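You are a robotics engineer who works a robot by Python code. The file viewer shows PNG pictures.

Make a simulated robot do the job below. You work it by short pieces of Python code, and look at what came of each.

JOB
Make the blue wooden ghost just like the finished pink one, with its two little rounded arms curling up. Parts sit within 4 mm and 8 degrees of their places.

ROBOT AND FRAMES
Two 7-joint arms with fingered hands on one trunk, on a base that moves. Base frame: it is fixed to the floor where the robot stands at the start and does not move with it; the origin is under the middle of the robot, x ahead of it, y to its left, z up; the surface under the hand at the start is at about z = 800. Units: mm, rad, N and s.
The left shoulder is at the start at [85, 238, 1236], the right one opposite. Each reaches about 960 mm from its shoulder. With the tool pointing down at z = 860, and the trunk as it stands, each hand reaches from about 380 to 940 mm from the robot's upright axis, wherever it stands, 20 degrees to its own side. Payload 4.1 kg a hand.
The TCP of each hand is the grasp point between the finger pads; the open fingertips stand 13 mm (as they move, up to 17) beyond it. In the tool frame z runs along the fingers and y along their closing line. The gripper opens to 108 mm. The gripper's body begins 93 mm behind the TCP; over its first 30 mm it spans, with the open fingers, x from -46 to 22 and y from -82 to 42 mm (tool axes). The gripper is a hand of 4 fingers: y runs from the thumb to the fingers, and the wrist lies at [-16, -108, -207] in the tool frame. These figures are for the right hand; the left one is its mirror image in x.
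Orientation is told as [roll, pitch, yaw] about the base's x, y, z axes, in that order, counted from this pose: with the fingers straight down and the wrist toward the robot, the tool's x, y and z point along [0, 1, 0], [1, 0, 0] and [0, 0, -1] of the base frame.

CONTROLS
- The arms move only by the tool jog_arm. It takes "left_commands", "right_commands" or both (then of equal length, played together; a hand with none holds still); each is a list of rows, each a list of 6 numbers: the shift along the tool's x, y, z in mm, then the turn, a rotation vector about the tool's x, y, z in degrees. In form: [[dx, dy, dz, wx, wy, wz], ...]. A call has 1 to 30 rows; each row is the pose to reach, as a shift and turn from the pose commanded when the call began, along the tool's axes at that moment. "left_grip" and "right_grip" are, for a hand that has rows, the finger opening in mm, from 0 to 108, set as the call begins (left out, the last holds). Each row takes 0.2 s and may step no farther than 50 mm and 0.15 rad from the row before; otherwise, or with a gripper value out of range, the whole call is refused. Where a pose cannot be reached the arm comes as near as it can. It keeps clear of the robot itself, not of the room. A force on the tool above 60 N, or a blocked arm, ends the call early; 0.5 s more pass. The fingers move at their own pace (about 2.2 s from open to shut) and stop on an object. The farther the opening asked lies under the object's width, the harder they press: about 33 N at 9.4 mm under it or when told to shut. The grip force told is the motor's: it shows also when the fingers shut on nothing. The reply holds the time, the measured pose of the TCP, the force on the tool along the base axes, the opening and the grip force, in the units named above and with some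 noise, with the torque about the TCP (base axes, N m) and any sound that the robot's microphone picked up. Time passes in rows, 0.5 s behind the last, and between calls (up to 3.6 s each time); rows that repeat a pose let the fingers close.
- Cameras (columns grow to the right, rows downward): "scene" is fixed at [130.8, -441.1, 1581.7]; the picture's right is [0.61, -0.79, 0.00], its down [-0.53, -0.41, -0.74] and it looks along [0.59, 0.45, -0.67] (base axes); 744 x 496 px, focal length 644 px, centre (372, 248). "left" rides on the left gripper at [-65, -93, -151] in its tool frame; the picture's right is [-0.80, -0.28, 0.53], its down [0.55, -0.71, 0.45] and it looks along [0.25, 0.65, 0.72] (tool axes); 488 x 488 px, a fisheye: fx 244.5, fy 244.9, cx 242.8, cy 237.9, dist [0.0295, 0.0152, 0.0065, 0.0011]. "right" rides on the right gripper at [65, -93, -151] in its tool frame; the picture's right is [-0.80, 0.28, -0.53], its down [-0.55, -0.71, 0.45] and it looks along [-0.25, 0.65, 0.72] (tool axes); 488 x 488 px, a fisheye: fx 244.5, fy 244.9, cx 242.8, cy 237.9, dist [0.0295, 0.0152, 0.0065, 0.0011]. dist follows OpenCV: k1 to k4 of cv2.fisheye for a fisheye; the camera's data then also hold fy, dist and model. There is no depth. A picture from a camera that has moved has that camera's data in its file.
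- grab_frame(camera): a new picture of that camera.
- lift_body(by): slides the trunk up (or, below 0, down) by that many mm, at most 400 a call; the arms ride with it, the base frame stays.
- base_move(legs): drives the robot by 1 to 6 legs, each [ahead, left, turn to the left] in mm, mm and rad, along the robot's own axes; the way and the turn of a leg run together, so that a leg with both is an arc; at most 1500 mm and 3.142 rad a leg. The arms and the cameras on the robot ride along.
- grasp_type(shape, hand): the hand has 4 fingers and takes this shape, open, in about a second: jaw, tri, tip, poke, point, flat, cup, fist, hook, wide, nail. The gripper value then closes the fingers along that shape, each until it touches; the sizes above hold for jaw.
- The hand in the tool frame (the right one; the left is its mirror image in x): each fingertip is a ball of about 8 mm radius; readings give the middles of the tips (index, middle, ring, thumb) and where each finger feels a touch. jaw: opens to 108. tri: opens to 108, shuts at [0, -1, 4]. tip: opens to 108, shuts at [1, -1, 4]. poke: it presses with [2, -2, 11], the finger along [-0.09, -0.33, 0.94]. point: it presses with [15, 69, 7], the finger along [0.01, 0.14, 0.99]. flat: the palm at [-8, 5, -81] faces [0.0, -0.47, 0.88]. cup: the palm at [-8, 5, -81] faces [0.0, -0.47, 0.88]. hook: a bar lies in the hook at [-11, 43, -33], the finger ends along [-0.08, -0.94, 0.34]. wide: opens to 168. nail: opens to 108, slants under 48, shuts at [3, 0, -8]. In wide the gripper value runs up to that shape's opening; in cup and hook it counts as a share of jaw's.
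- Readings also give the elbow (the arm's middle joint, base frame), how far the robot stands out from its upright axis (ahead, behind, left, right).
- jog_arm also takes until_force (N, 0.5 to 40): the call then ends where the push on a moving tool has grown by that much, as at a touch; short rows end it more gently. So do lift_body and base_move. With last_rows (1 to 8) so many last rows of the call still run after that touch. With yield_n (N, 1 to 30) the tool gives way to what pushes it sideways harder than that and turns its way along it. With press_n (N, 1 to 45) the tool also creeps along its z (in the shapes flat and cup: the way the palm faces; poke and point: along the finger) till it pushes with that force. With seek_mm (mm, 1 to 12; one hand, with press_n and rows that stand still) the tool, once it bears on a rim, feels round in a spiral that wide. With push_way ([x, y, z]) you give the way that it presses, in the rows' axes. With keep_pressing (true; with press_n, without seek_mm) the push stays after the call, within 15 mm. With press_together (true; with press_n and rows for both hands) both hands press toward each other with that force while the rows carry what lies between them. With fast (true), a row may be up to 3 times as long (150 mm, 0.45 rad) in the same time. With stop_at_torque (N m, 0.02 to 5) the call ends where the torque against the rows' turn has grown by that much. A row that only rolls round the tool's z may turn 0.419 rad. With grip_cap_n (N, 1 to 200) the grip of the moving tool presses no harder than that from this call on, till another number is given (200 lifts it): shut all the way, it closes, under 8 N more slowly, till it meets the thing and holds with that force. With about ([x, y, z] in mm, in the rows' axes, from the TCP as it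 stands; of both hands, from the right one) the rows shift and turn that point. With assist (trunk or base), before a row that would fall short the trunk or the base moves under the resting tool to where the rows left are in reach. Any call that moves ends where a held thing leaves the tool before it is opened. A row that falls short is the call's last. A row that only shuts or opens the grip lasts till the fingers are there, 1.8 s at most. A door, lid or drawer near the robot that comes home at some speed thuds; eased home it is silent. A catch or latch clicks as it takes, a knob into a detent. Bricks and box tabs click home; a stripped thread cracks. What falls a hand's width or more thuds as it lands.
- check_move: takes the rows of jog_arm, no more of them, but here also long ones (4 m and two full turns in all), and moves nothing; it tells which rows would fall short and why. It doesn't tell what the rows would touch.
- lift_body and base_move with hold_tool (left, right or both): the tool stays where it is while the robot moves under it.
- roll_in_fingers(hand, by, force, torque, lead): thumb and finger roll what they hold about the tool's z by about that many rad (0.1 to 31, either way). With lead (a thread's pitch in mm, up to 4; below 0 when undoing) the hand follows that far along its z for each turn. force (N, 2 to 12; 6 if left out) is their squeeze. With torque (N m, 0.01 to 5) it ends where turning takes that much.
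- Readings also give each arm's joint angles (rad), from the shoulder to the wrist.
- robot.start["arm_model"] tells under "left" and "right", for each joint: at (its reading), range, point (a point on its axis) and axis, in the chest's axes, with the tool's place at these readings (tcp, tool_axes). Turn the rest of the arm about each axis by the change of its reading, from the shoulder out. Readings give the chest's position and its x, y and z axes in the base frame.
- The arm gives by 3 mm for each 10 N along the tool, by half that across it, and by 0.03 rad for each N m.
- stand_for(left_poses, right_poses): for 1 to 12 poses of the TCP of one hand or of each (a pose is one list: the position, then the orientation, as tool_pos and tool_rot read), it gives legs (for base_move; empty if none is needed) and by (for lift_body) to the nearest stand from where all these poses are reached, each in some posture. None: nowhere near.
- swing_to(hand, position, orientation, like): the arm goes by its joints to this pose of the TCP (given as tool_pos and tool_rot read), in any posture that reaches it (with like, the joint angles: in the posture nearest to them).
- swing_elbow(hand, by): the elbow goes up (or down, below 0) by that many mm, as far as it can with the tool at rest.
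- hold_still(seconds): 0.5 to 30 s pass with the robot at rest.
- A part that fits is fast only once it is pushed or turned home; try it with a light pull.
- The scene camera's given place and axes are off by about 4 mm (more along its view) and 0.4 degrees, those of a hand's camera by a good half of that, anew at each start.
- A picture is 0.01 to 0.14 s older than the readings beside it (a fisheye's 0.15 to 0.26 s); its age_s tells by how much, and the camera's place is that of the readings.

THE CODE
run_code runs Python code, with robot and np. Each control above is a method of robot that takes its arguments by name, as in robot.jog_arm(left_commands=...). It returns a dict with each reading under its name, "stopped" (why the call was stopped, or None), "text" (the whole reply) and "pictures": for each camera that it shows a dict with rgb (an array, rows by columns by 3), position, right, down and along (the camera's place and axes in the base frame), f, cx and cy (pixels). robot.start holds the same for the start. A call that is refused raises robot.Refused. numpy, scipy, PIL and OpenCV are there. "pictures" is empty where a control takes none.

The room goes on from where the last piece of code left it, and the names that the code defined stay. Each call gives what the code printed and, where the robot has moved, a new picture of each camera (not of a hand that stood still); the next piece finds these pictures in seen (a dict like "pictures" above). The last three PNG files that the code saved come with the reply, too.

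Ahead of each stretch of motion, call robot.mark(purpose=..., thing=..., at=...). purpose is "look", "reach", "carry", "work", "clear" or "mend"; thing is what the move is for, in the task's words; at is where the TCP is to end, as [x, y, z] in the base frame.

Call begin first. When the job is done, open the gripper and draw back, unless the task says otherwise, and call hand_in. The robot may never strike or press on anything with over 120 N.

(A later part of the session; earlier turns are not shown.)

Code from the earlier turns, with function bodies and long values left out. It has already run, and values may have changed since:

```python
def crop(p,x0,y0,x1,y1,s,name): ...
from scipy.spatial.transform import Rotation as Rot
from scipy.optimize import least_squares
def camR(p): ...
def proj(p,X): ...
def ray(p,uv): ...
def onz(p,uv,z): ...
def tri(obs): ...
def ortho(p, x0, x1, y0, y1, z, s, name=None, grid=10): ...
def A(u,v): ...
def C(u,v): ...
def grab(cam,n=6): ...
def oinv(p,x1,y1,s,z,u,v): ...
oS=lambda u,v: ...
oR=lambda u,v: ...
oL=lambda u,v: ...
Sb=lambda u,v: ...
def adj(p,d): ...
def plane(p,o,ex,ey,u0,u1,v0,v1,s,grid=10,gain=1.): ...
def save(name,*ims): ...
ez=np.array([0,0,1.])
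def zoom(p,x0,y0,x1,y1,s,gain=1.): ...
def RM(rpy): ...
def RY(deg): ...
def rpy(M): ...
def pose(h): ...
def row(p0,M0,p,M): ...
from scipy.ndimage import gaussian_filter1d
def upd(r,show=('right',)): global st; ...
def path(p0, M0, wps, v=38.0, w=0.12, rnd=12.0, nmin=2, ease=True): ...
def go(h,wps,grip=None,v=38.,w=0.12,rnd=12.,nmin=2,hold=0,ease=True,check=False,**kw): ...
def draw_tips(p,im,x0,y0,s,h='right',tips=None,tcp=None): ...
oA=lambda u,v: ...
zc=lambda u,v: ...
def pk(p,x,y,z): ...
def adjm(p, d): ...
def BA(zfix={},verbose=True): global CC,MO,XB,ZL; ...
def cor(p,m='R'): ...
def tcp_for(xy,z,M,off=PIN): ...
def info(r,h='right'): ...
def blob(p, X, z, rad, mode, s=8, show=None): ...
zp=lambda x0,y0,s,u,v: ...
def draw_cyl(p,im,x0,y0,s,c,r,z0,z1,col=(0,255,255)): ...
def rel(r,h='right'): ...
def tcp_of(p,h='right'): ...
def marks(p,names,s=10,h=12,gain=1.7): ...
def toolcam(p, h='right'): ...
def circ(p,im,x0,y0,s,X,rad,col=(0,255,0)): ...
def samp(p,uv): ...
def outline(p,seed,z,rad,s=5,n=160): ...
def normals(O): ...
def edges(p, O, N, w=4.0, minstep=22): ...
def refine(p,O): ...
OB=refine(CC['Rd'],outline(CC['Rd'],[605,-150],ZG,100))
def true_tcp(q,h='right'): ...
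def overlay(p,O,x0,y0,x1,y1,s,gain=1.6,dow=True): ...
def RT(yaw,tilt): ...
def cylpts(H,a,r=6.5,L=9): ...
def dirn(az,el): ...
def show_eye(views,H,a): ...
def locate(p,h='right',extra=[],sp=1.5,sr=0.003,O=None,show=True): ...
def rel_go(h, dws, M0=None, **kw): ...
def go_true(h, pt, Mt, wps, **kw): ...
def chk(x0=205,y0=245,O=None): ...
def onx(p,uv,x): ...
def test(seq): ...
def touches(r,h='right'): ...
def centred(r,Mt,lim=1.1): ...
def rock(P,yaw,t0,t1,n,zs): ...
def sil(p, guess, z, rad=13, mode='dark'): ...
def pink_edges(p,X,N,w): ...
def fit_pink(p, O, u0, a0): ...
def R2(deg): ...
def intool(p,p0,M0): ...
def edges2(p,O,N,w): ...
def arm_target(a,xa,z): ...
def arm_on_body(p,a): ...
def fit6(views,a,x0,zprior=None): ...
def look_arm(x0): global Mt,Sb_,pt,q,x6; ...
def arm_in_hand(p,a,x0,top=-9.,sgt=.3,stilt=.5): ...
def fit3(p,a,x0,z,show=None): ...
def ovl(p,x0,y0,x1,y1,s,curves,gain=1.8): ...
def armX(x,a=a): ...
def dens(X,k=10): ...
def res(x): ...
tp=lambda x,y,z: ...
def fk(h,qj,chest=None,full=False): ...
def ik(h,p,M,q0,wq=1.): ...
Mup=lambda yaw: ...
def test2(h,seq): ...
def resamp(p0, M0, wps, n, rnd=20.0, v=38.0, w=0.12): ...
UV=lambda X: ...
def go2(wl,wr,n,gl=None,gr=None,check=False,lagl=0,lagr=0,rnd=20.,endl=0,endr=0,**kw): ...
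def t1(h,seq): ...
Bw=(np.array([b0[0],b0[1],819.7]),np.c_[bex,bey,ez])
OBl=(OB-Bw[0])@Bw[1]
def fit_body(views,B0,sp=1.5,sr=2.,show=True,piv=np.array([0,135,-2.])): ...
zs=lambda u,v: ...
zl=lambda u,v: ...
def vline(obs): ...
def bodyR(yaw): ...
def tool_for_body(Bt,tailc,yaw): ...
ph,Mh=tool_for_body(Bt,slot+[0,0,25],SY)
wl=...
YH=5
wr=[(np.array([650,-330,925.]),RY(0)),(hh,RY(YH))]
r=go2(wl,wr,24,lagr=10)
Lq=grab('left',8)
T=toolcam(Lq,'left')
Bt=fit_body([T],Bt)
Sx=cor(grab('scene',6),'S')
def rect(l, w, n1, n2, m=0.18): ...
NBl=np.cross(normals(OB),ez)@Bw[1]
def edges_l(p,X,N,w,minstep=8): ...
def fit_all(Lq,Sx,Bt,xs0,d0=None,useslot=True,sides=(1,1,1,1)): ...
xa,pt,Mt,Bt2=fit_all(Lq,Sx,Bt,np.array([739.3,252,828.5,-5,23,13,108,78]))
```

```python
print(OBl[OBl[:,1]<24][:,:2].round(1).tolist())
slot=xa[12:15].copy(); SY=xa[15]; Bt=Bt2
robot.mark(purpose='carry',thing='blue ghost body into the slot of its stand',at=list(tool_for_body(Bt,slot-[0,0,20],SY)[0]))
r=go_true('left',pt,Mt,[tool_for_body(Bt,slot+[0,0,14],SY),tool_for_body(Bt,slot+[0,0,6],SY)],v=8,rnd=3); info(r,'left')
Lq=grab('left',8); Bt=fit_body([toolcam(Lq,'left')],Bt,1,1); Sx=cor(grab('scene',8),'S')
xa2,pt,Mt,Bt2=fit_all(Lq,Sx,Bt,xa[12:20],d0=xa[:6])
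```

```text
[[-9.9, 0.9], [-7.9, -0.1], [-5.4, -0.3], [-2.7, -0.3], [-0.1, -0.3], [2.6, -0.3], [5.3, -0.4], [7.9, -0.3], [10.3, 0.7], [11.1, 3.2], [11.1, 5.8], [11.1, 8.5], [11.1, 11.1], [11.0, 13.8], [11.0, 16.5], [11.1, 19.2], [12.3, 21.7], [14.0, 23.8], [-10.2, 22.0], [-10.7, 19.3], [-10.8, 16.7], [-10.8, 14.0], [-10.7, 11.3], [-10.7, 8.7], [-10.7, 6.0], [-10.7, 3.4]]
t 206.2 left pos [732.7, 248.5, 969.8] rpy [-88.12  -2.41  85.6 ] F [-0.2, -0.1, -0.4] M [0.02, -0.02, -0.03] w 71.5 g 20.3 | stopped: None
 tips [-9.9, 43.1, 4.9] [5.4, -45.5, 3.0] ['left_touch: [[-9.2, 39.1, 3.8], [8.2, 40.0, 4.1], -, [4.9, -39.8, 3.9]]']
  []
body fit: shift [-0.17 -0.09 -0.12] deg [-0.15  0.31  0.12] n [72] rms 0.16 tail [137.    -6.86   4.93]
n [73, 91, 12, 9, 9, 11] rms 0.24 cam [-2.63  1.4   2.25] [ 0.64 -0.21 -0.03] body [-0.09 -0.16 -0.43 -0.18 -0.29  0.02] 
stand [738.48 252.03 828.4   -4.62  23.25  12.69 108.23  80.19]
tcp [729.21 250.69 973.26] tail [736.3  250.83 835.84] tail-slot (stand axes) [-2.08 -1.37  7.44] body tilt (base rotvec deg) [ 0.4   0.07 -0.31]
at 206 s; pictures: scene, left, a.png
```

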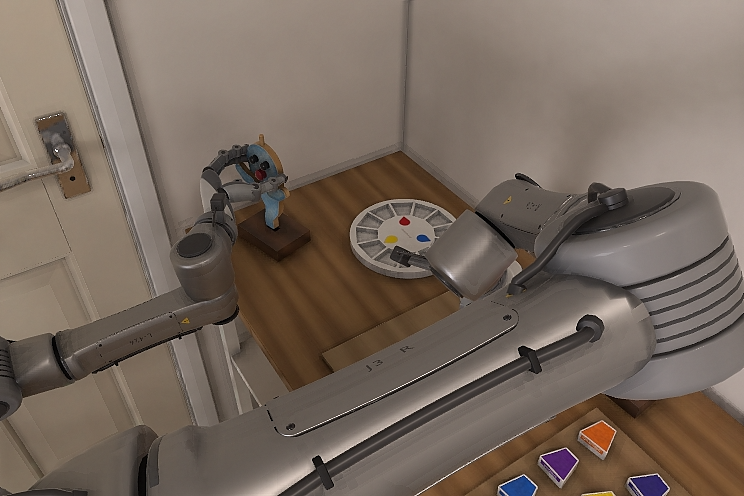

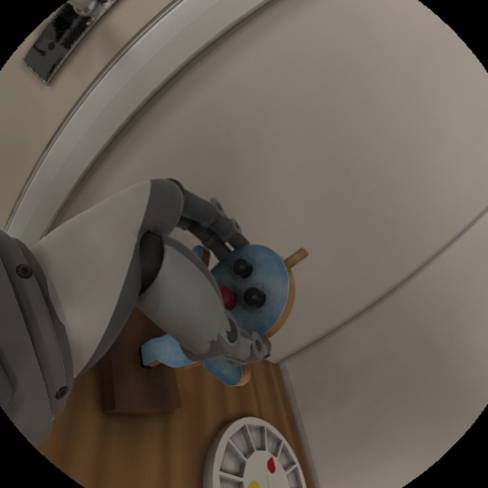

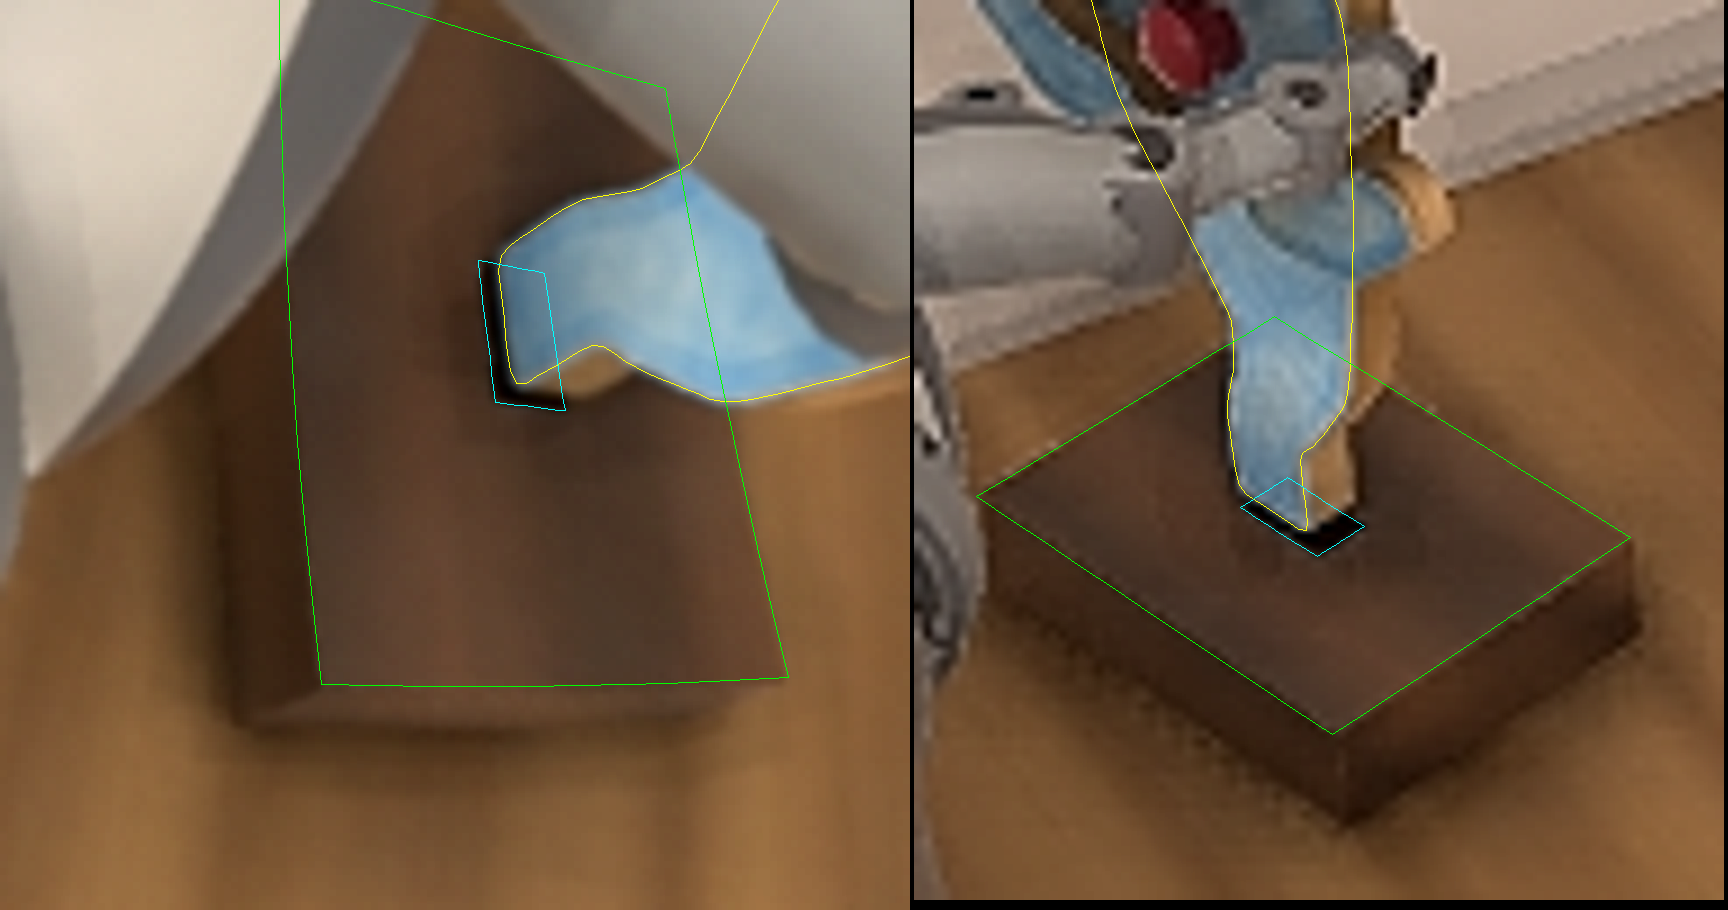

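```python
Bt=Bt2
dd=[[.7,.4,-1.5],[1.3,.8,-3.5]]+[[1.3,.8,-z] for z in (6,8.5,11,14,17,20,23,26,28,30)]
r=rel_go('left',dd,until_force=4); info(r,'left')
Lq=grab('left',8); Bt3=fit_body([toolcam(Lq,'left')],Bt,1,1.5); Sx=cor(grab('scene',8),'S')
xa3,pt,Mt,Bt3=fit_all(Lq,Sx,Bt3,xa[12:20],d0=xa2[:6],useslot=False)
```

```text
t 209.3 left pos [734.1, 249.4, 942.6] rpy [-88.18  -2.46  85.71] F [-0.6, -1.0, 1.3] M [-0.02, 0.0, 0.03] w 70.7 g 20.1 | stopped: stopped in row 12 (left hand): the force on the tool changed by as much as was asked; the commanded pose now lies on the row's line, as far along as the tool got
 tips [-9.9, 42.6, 3.4] [5.4, -45.5, 3.0] ['left_touch: [[-9.1, 39.5, 4.4], [7.2, 40.0, 3.4], -, [5.2, -38.6, 2.0]]']
  ["stopped in row 12 (left hand): the force on the tool changed by as much as was asked; the commanded pose now lies on the row's line, as far along as the tool got"]
body fit: shift [ 0.01  0.57 -0.03] deg [ 0.27 -0.57 -0.51] n [52] rms 0.12 tail [136.63  -5.61   5.62]
n [52, 71, 0, 0, 5, 9] rms 0.2 cam [-0.37  2.1   2.49] [ 0.4  -0.2   0.16] body [ 0.16  0.12  0.35  0.13  0.07 -0.06] 
stand [739.35 253.17 828.42  -3.61  23.    13.   108.06  78.02]
tcp [732.21 253.   944.57] tail [739.86 253.51 807.86] tail-slot (stand axes) [  0.49   0.38 -20.56] body tilt (base rotvec deg) [ 0.64 -0.31 -1.69]
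at 209 s; pictures: scene, left, a.png
```

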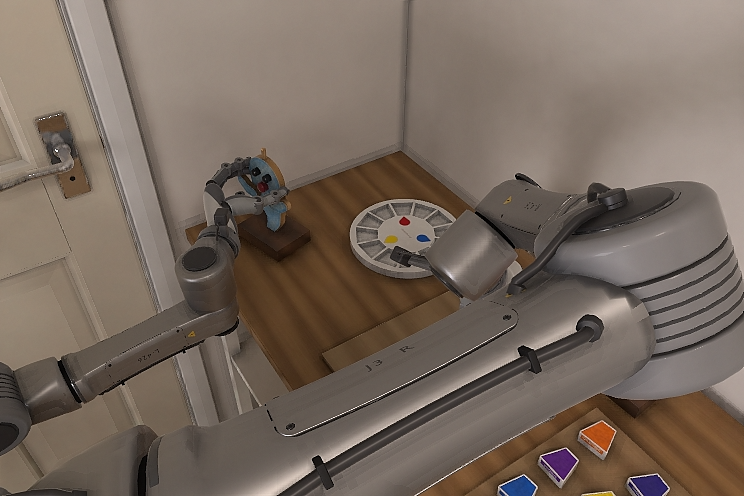

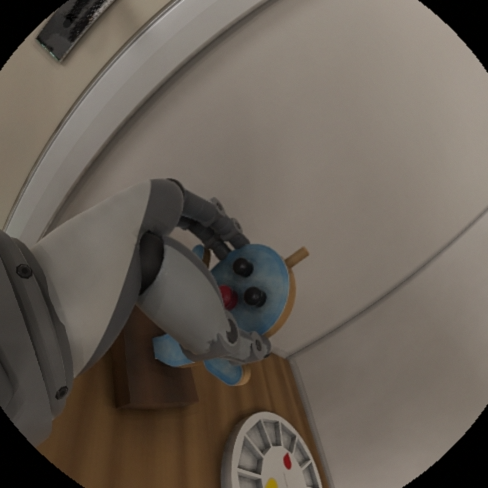

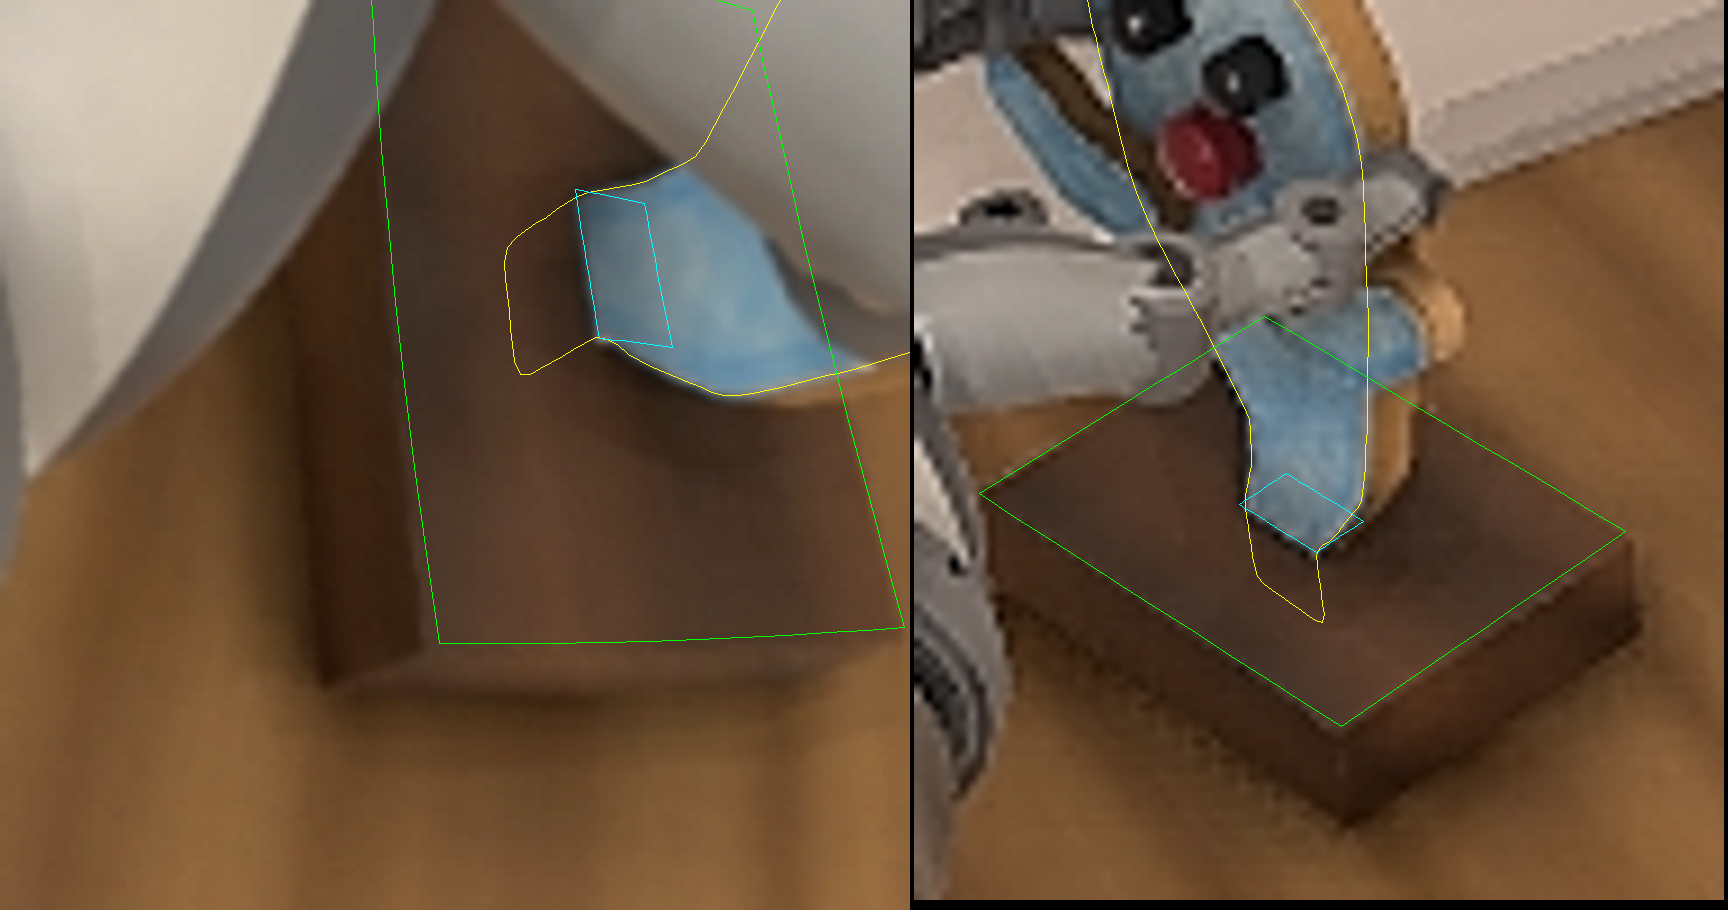

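```python
robot.mark(purpose='work',thing='blue ghost body home into its stand',at=list(pose('left')[0]-[0,0,1]))
dn=pose('left')[1].T@[0,0,-1]
r=upd(robot.jog_arm(left_commands=[[0]*6]*5,press_n=10,push_way=list(dn)),('left',)); info(r,'left'); print(r.get('left_mean force'))
Lq=grab('left',8); Bt4=fit_body([toolcam(Lq,'left')],Bt3,1,1.5); Sx=cor(grab('scene',8),'S')
xa4,pt,Mt,Bt4=fit_all(Lq,Sx,Bt4,xa[12:20],d0=xa3[:6],useslot=False)
```

```text
t 210.8 left pos [732.8, 248.9, 941.1] rpy [-88.41  -2.41  85.66] F [-0.9, 0.2, 8.6] M [-0.09, 0.01, 0.02] w 70.8 g 19.9 | stopped: None
 tips [-10.6, 44.2, 4.3] [5.4, -45.5, 3.0] ['left_touch: [[-9.4, 39.8, 4.5], [7.2, 40.1, 4.1], -, [5.0, -39.0, 3.0]]']
  []
[0.2, -0.27, 7.17]
body fit: shift [0.02 0.66 0.09] deg [ 0.02 -0.3   0.08] n [50] rms 0.11 tail [135.86  -5.79   5.5 ]
n [50, 73, 0, 0, 5, 10] rms 0.18 cam [-1.26  1.3   1.88] [ 0.36 -0.09  0.2 ] body [ 0.12  0.11  0.32  0.09  0.1  -0.04] 
stand [739.01 253.12 828.4   -3.55  23.    13.   108.04  78.01]
tcp [731.97 252.96 943.88] tail [739.65 253.36 807.96] tail-slot (stand axes) [  0.63   0.27 -20.44] body tilt (base rotvec deg) [ 0.64 -0.5  -1.98]
at 211 s; pictures: scene, a.png
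```

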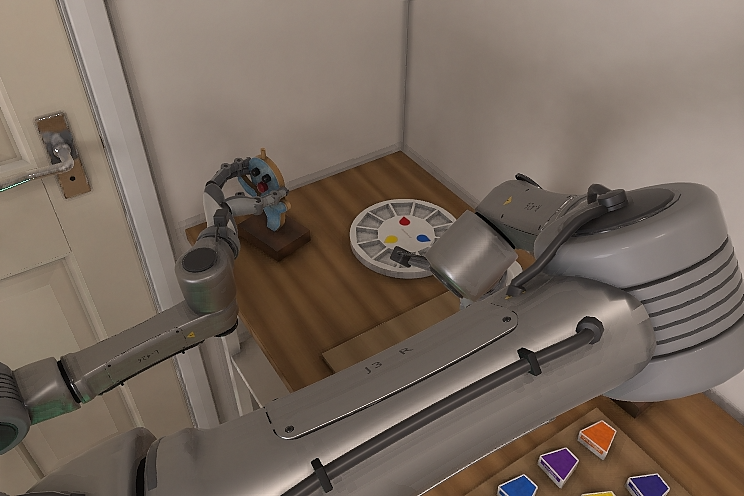

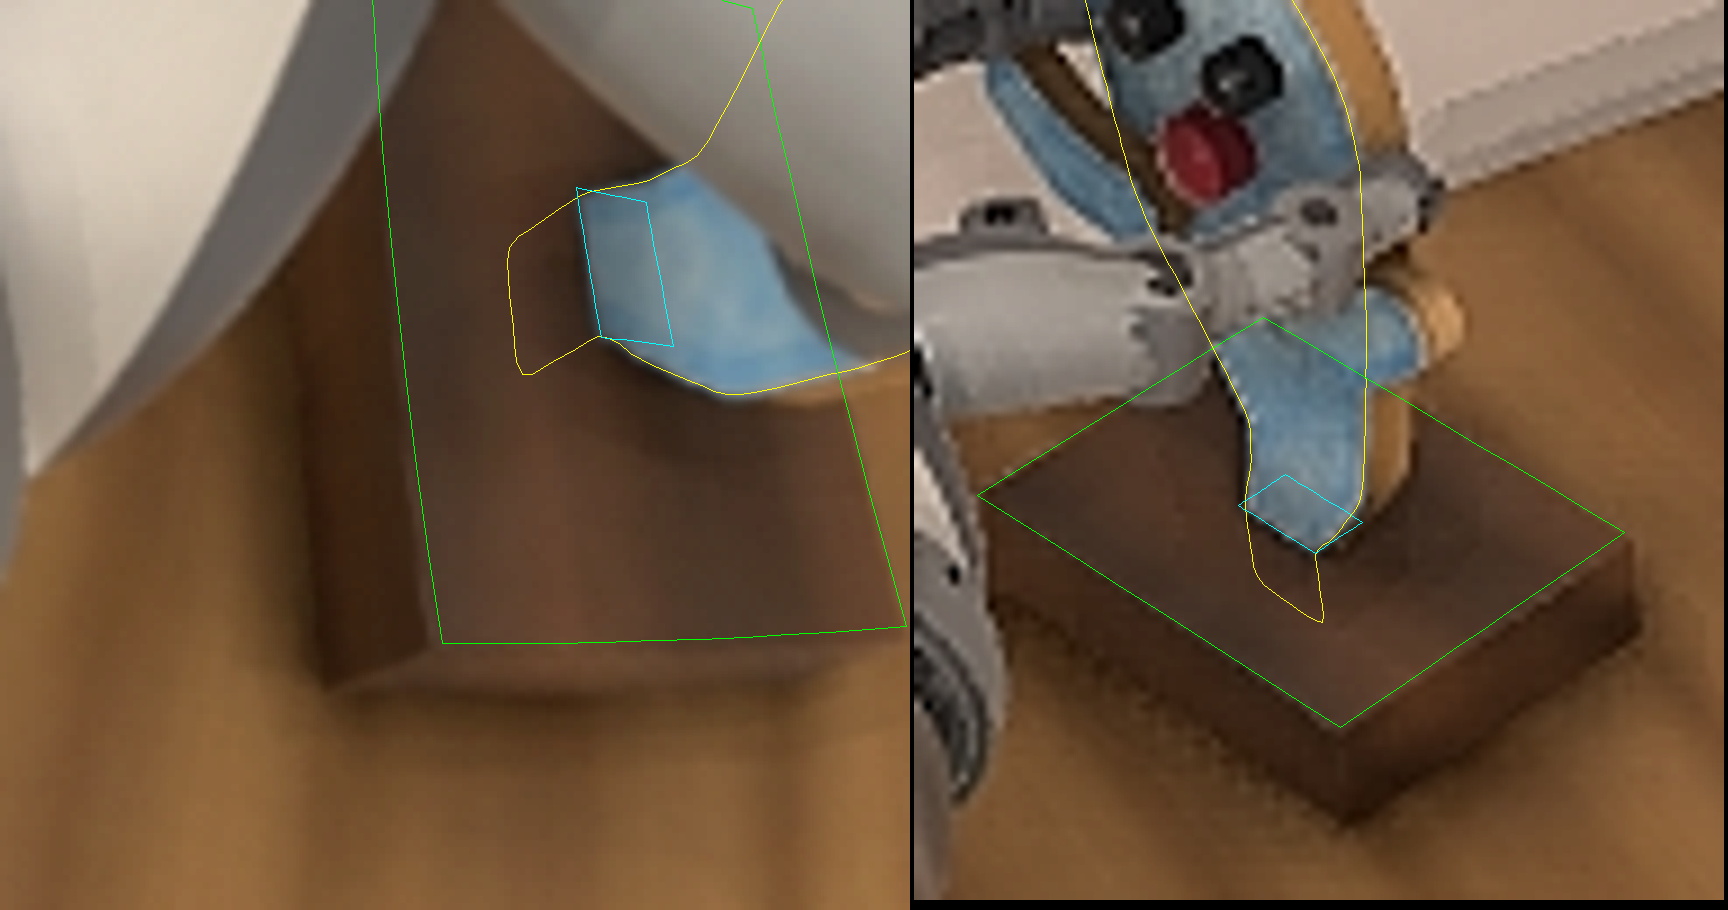

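```python
r=upd(robot.jog_arm(left_commands=[[0]*6]*6,press_n=16,push_way=list(dn),grip_cap_n=30),('left',)); info(r,'left'); print(r.get('left_mean force'))
Lq=grab('left',8); Bt5=fit_body([toolcam(Lq,'left')],Bt4,1,1.5); Sx=cor(grab('scene',8),'S')
xa5,pt,Mt,Bt5=fit_all(Lq,Sx,Bt5,xa[12:20],d0=xa4[:6],useslot=False)
```

```text
t 212.6 left pos [732.1, 248.2, 941.2] rpy [-88.75  -2.64  85.6 ] F [1.0, 0.5, 15.3] M [-0.05, -0.06, -0.02] w 66.8 g 29.2 | stopped: None
 tips [-10.9, 44.4, 4.4] [5.3, -44.1, 3.7] ['left_touch: [[-10.3, 39.5, 3.6], [8.1, 39.5, 3.8], -, [4.1, -39.0, 3.4]]']
  []
[0.4, 0.5, 13.67]
body fit: shift [-0.23  0.8  -0.34] deg [-0.08 -0.25 -0.13] n [51] rms 0.12 tail [134.97  -5.25   5.54]
n [50, 71, 0, 0, 5, 14] rms 0.25 cam [-1.67  1.19  1.91] [ 0.59 -0.14  0.18] body [-0.1   0.05  0.14 -0.    0.42  0.08] 
stand [739.25 252.84 828.41  -3.53  23.    13.   108.03  78.02]
tcp [730.64 251.64 943.88] tail [739.15 252.73 808.85] tail-slot (stand axes) [ -0.09  -0.12 -19.56] body tilt (base rotvec deg) [ 0.81 -0.75 -1.84]
at 213 s; pictures: scene, left, a.png
```

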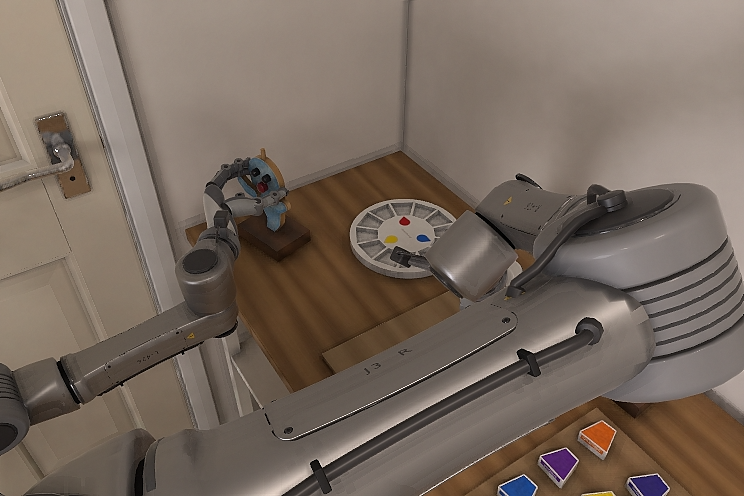

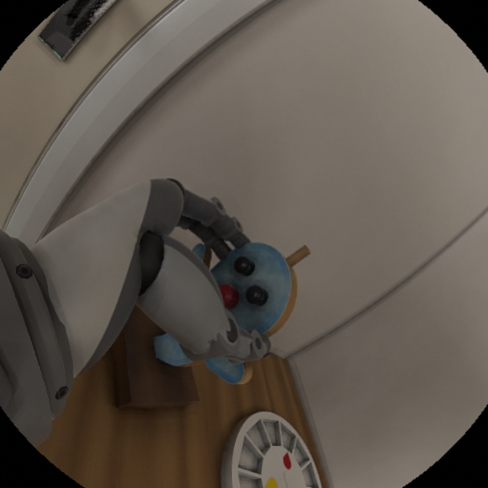

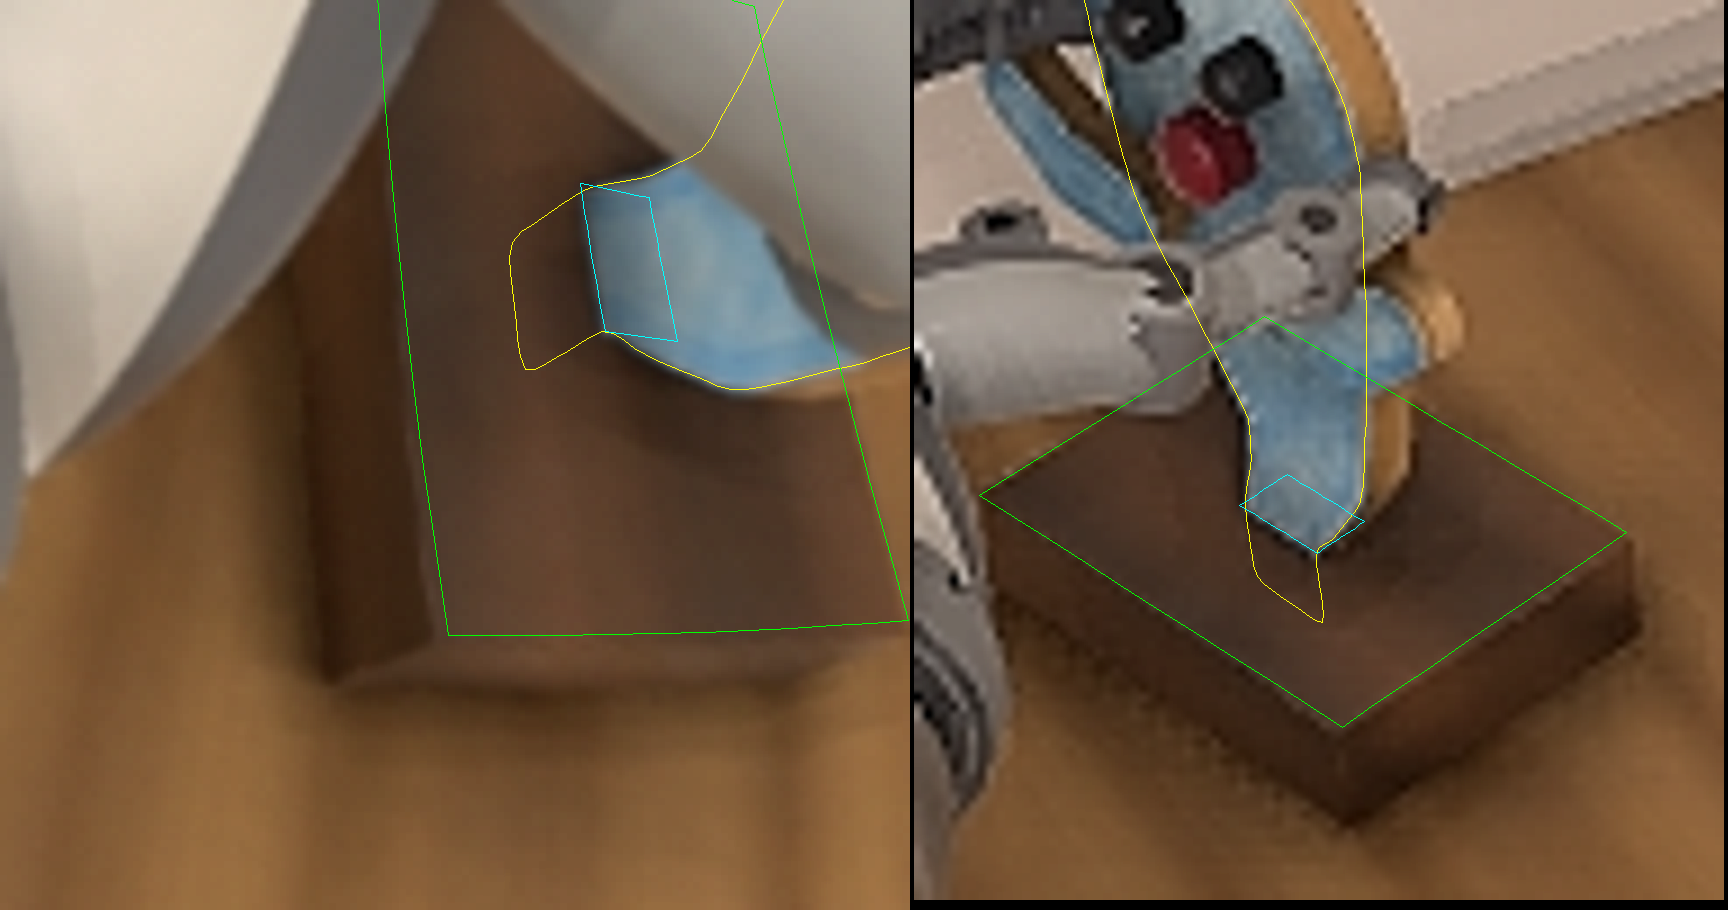

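```python
p0,M0=pose('left'); bk=-M0[:,2].copy(); bk[2]=0; bk/=np.linalg.norm(bk)
robot.mark(purpose='clear',thing='blue ghost body',at=list(p0+bk*135+[0,0,8]))
dd=[bk*b+[0,0,z] for b,z in ((0,1.5),(0,2.5),(0,4),(5,6),(16,8),(36,9),(62,10),(90,10),(114,10),(129,10),(135,10))]
r=rel_go('left',dd,left_grip=98); info(r,'left')
Lq=grab('left',8); Sx=cor(grab('scene',8),'S')
save('a.png',zoom(Lq,130,170,350,390,4,1.7),zoom(Sx,220,130,330,270,7,1.4))
```

```text
t 215.2 left pos [600.4, 260.0, 946.5] rpy [-88.12  -2.52  85.6 ] F [-0.5, 0.4, 0.3] M [0.01, -0.02, 0.02] w 99.1 g 0.0 | stopped: None
 tips [-9.3, 57.4, 5.1] [6.5, -56.1, 2.9] []
  []
at 215 s; pictures: scene, left, a.png
```

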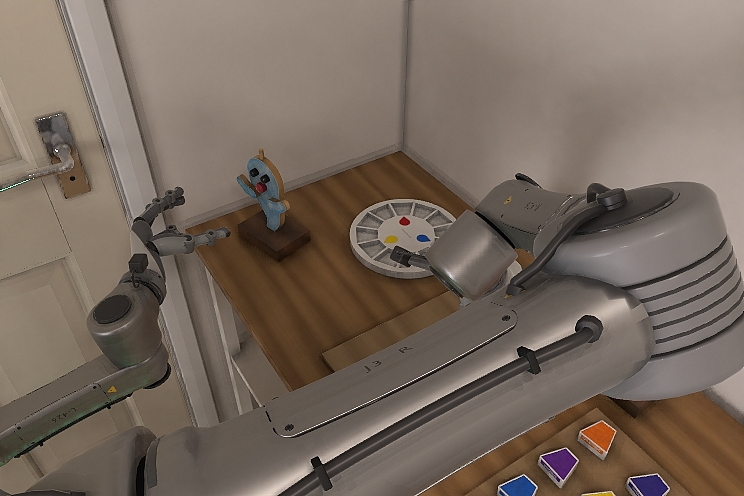

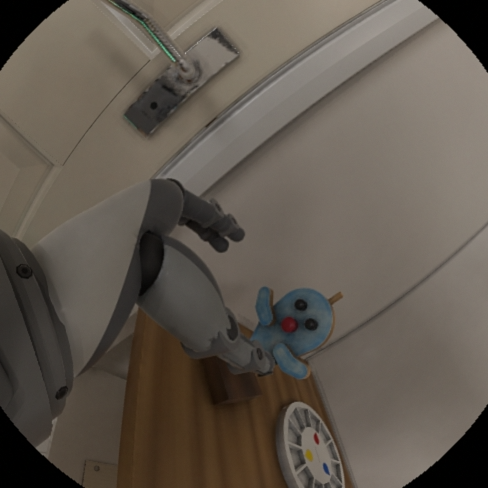

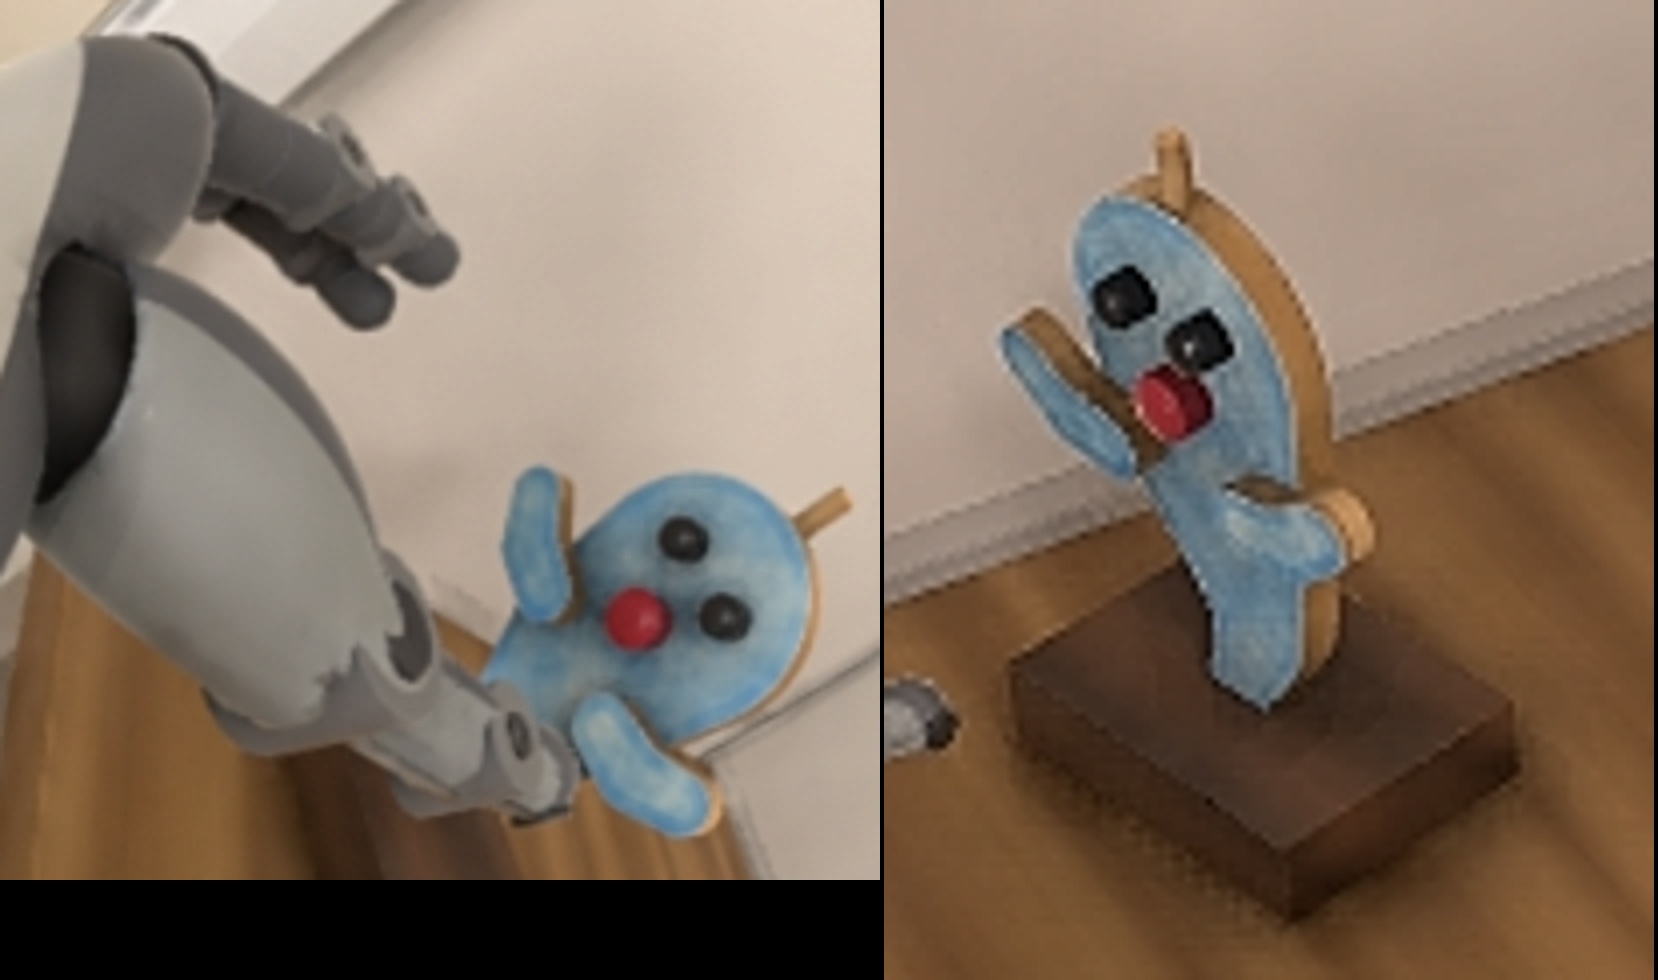

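```python
slot=np.array([738.7,252.0,828.4]); SY=-4.65
up=OBl[:,1]>24
def edges_b(p,O,N,w,minstep=14):
    # blue against anything not blue
    uv=proj(p,O); n=proj(p,O+N*.5)-uv; t=proj(p,O+normals(O)*.5)-uv; t/=np.linalg.norm(t,axis=1)[:,None]; n=n-(n*t).sum(1)[:,None]*t; n/=np.linalg.norm(n,axis=1)[:,None]
    k=np.arange(-w-2.5,w+2.51,.25); c=samp(p,uv[:,None]+k[None,:,None]*n[:,None]); f=c[...,2]-c[...,0]
    g=-gaussian_filter1d(f,3.,axis=1,order=1); g[:,:10]=0; g[:,-10:]=0; j=np.clip(np.argmax(g,1),10,len(k)-11); i=np.arange(len(O))
    a_,b_,c_=g[i,j-1],g[i,j],g[i,j+1]; off=np.clip((a_-c_)/(2*(a_-2*b_+c_)-1e-9),-.5,.5)
    ok=(f[i,j-9]>3)&(f[i,j+9]<-8)&(f[i,j-9]-f[i,j+9]>minstep)&(j>10)&(j<len(k)-11)
    return uv+(k[j]+off*.25)[:,None]*n,n,ok
def body_pose(x):
    R=Rot.from_rotvec(np.radians(x[3:6])).as_matrix()@bodyR(SY); return slot+x[:3]-R@[0,20,-6],R
def fit_up(views,x0=None,sc=2.):
    # views: (picture, free camera?) ; x: shift at the slot mouth, turn
    nf=[i for i,(p,f) in enumerate(views) if f]; x=np.zeros(6+6*len(nf))
    if x0 is not None: x[:6]=x0[:6]
    cams=lambda x:[adj(p,x[6+6*nf.index(i):12+6*nf.index(i)]) if f else p for i,(p,f) in enumerate(views)]
    for w in (7,4,2.5,2):
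        o,R=body_pose(x); E=[edges_b(p,OBl@R.T+o,NBl@R.T,w if p.get('model') else w/2) for p in cams(x)]
        def res(x):
            o,R=body_pose(x); r=[((proj(p,OBl@R.T+o)-e)*n).sum(1)[ok&up]/.3 for p,(e,n,ok) in zip(cams(x),E)]
            return np.concatenate(r+[x[:3]/.6,x[3:6]/3]+[np.r_[x[6+6*i:9+6*i]/sc,x[9+6*i:12+6*i]/.005] for i in range(len(nf))])
        s=least_squares(res,x,loss='soft_l1',x_scale=[1]*6+[1,1,1,.005,.005,.005]*len(nf)); x=s.x
    o,R=body_pose(x); print('n',[int((e[2]&up).sum()) for e in E],'shift',x[:3],'lean deg',x[3:6],'cam',x[6:],'\ndowel top',o+R@[0.5,191,-6],'head top',o+R@[.5,172.2,-6])
    return x,cams(x)
xu,(qs,qlc)=fit_up([(Sx,False),(cor(Lq,'L'),True)])
o,R=body_pose(xu); dw=np.array([[0.5+4*np.cos(t),191,-6+4*np.sin(t)] for t in np.linspace(0,6.28,24)])@R.T+o
cv=[(OBl@R.T+o,(255,255,0)),(dw,(0,255,255))]
save('a.png',ovl(qlc,240,270,350,390,8,cv,1.7),ovl(qs,220,130,330,270,7,cv,1.4))
```

```text
n [110, 80] shift [ 0.1   1.27 -0.13] lean deg [ 0.55 -1.58 -0.2 ] cam [-2.03 -0.61  3.5   0.   -0.    0.  ] 
dowel top [734.04 251.13 999.2 ] head top [734.56 251.31 980.4 ]
at 215 s; pictures: a.png
```

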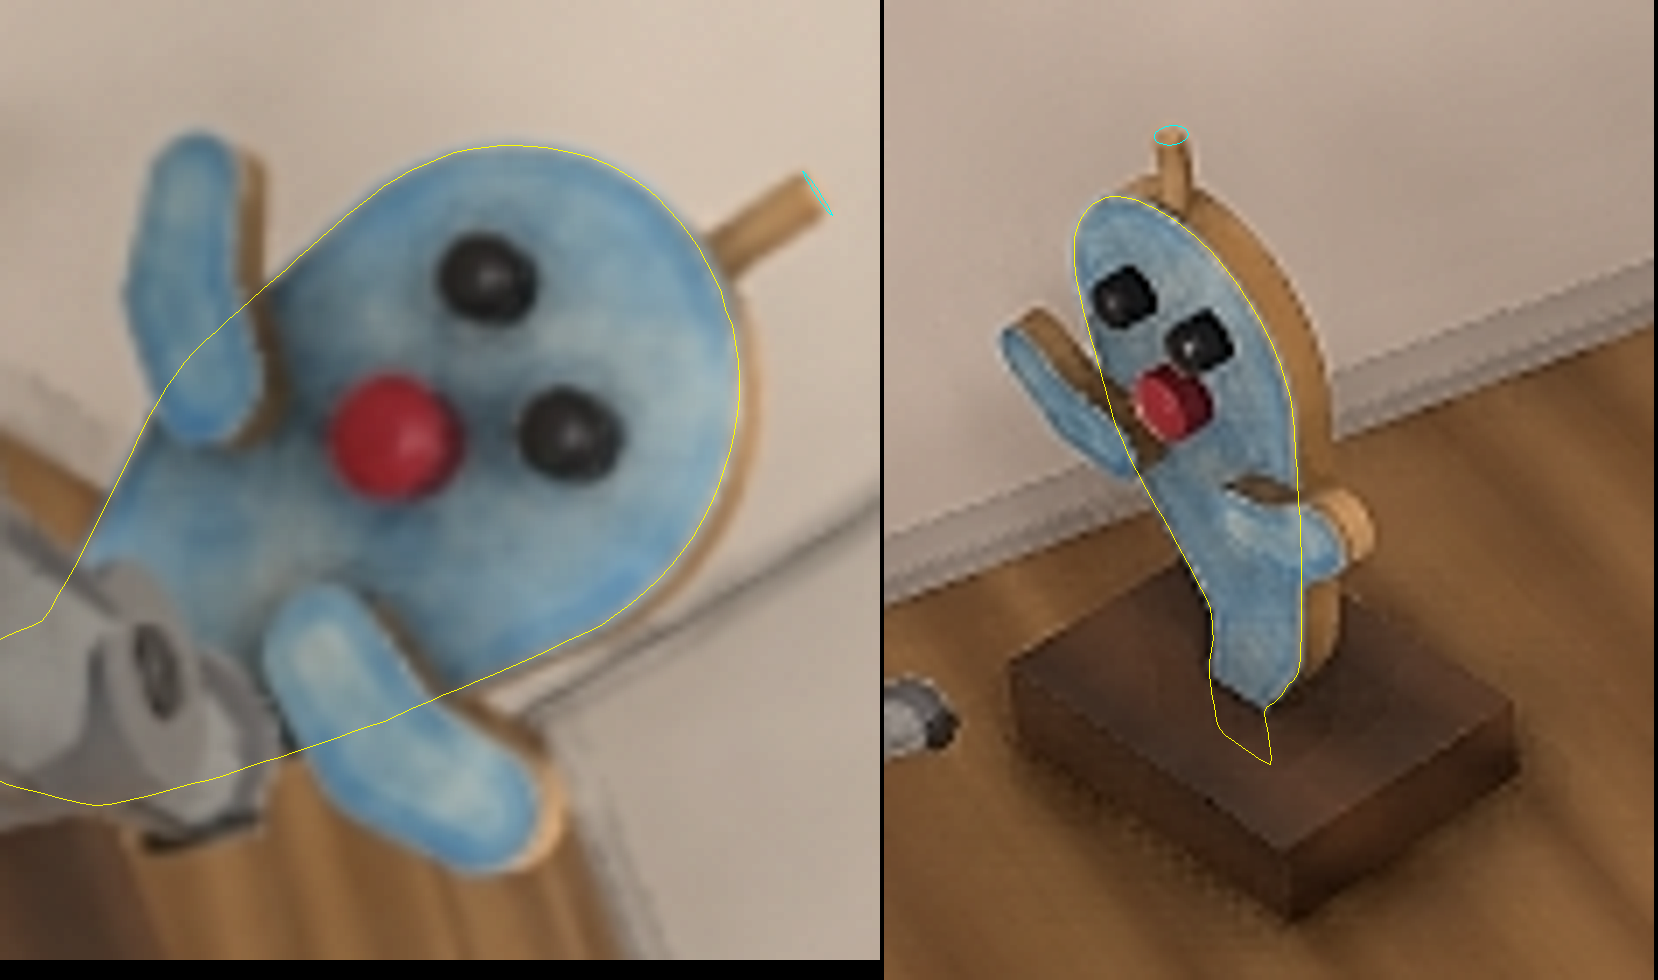

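```python
Rq=grab('right',8); TR=toolcam(Rq,'right')
def hat_model(o,ax,rb=30.,tb=5.5,rc=16.5,hc=21.,H=60.8,n=72):
    ax=ax/np.linalg.norm(ax); e1=np.cross(ax,[0,1,0.]); e1/=np.linalg.norm(e1); e2=np.cross(ax,e1); t=np.linspace(0,2*np.pi,n,endpoint=False); C=np.cos(t)[:,None]*e1+np.sin(t)[:,None]*e2
    return [o+rb*C,o+rb*C+tb*ax,o+rc*C+tb*ax,o+rc*C+hc*ax,(o+H*ax)[None]]
pr,Mr=pose('right'); o0=Mr.T@(np.array([708.6,-186.3,807.7])-pr); ax0=Mr.T@ez
print(o0,ax0)
save('a.png',ovl(TR,155,265,245,355,11,[(c,(0,255,255)) for c in hat_model(o0,ax0)[:4]],1.8))
print(proj(TR,hat_model(o0,ax0)[4]))
```

```text
[ 2.03  0.16 95.3 ] [ 0. -0. -1.]
[[215.68 294.37]]
at 215 s; pictures: a.png
```

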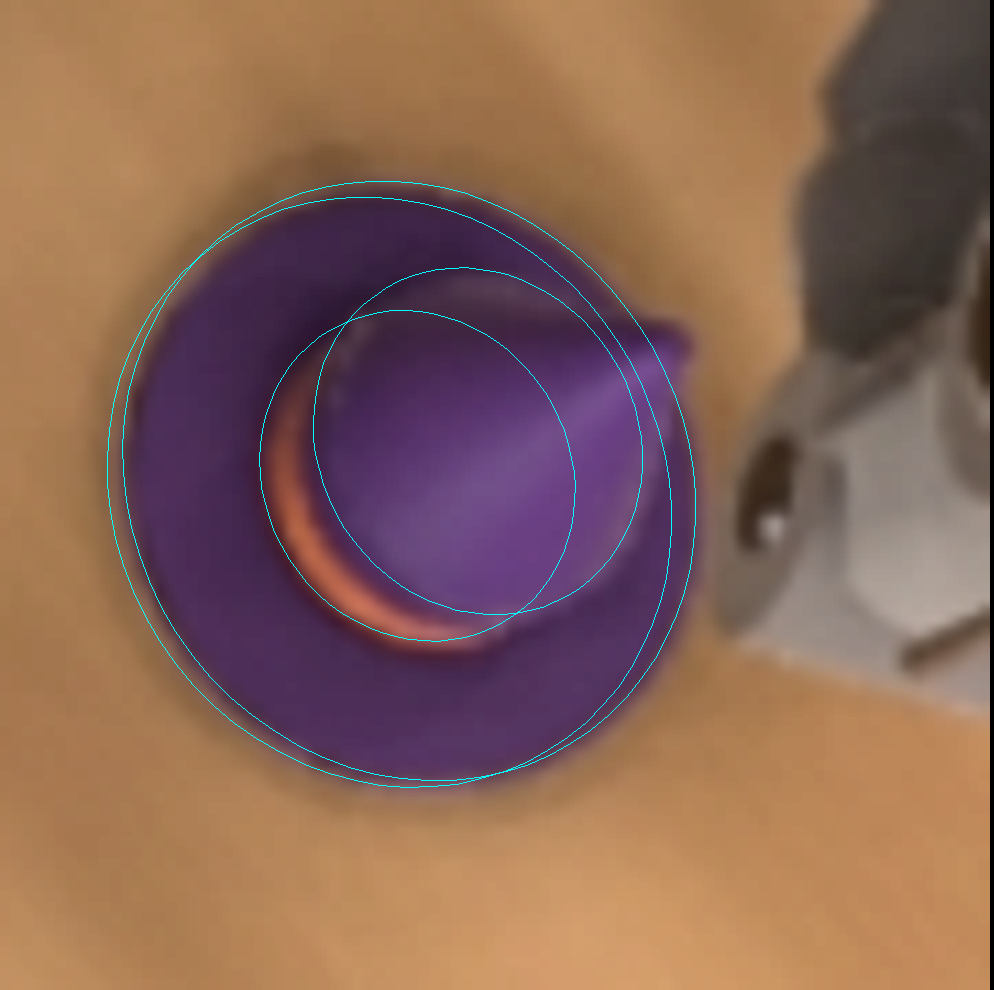

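```python
ptl,Mtl=true_tcp(qlc,'left'); print(ptl,pose('left')[0])
dtop=o+R@[0.5,191,-6]; Mp=Mup(-4.5)
tl=dtop+[2,0,8+9]-Mp@[10,8,4]; pl,Ml=pose('left')
f=lambda p,M:(pl+Ml@Mtl.T@(np.asarray(p)-ptl),Ml@Mtl.T@M)
wl=[f([640,254,1008],Mp),f(tl+[-25,0,6],Mp),f(tl,Mp)]
wr=[(np.array([708.6-.5,-186.3-1.2,846.]),RY(YH))]
go2(wl,wr,12,check=True,lagr=3,rnd=10)
print(t1('right',wr+[(np.array([708.6,-186.3,826.]),RY(YH)),(np.array([708.6,-186.3,900.]),RY(YH)),(np.array([725,60,1040.]),RY(25)),(np.array([736,250,1045.]),RY(40)),(np.array([736,250,998.]),RY(40))]))
```

```text
[596.3  261.87 948.26] [600.4 260.  946.5]
left max step 17.2 0.013
right max step 8.1 0.001
every row is in reach
left fingertips at the last pose, as now bent (base frame): [[743.0, 297.0, 1032.0], [742.0, 297.0, 1014.0], [673.0, 237.0, 996.0], [732.0, 185.0, 1016.0]]
right fingertips at the last pose, as now bent (base frame): [[713.0, -182.0, 853.0], [706.0, -196.0, 910.0], [707.0, -215.0, 917.0], [702.0, -184.0, 855.0]]
right hand would fall short: row 5, 6 (row 5: joint 7 at its end (1 is at the shoulder); short by 5.0 mm and 0.017 rad; another posture of the arm reaches the last pose; with assist the robot looks for a place from which the rows
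at 215 s; pictures: scene
```

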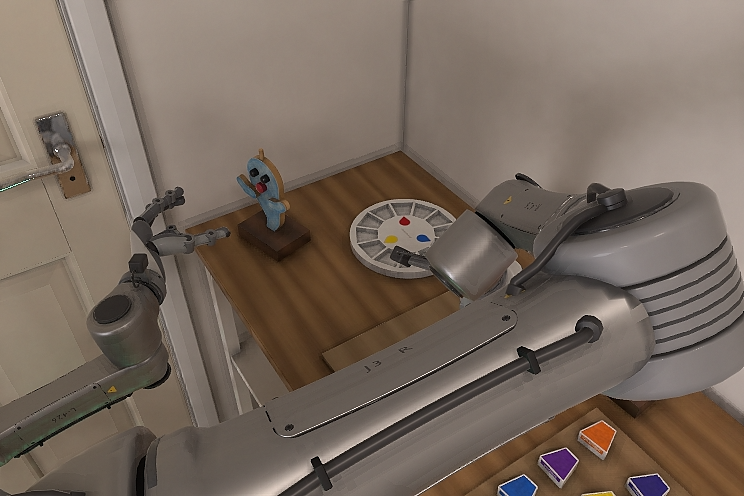

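```python
base_seq=[(np.array([708.6,-186.3,826.]),RY(YH)),(np.array([708.6,-186.3,900.]),RY(YH))]
for y1,y2 in ((5,0),(10,15),(15,25),(20,32),(40,55),(55,70),(60,85)):
    print(y1,y2,t1('right',base_seq+[(np.array([725,60,1030.]),RY(y1)),(np.array([738,252,1045.]),RY(y2)),(np.array([738,252,995.]),RY(y2)),(np.array([738,252,1060.]),RY(y2))]))
```

```text
5 0 every row is in reach
10 15 every row is in reach
15 25 every row is in reach
20 32 every row is in reach
40 55 right hand would fall short: row 4, 5, 6 (row 4: joint 7 at its end (1 is at the shoulder); short by 137.0 mm and 0.192 rad; another posture of the arm reaches the last pose; with assist the robot looks for a place from which the 
55 70 right hand would fall short: row 3, 4, 5, 6 (row 3: joint 7 at its end (1 is at the shoulder); short by 67.0 mm and 0.209 rad; another posture of the arm reaches the last pose; with assist the robot looks for a place from which th
60 85 right hand would fall short: row 3, 4, 5, 6 (row 3: joint 7 at its end (1 is at the shoulder); short by 90.0 mm and 0.314 rad; no clear posture reaches the last pose from here; it does with the base 100.0 mm ahead and 0.0 to the l
at 215 s; pictures: scene
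```

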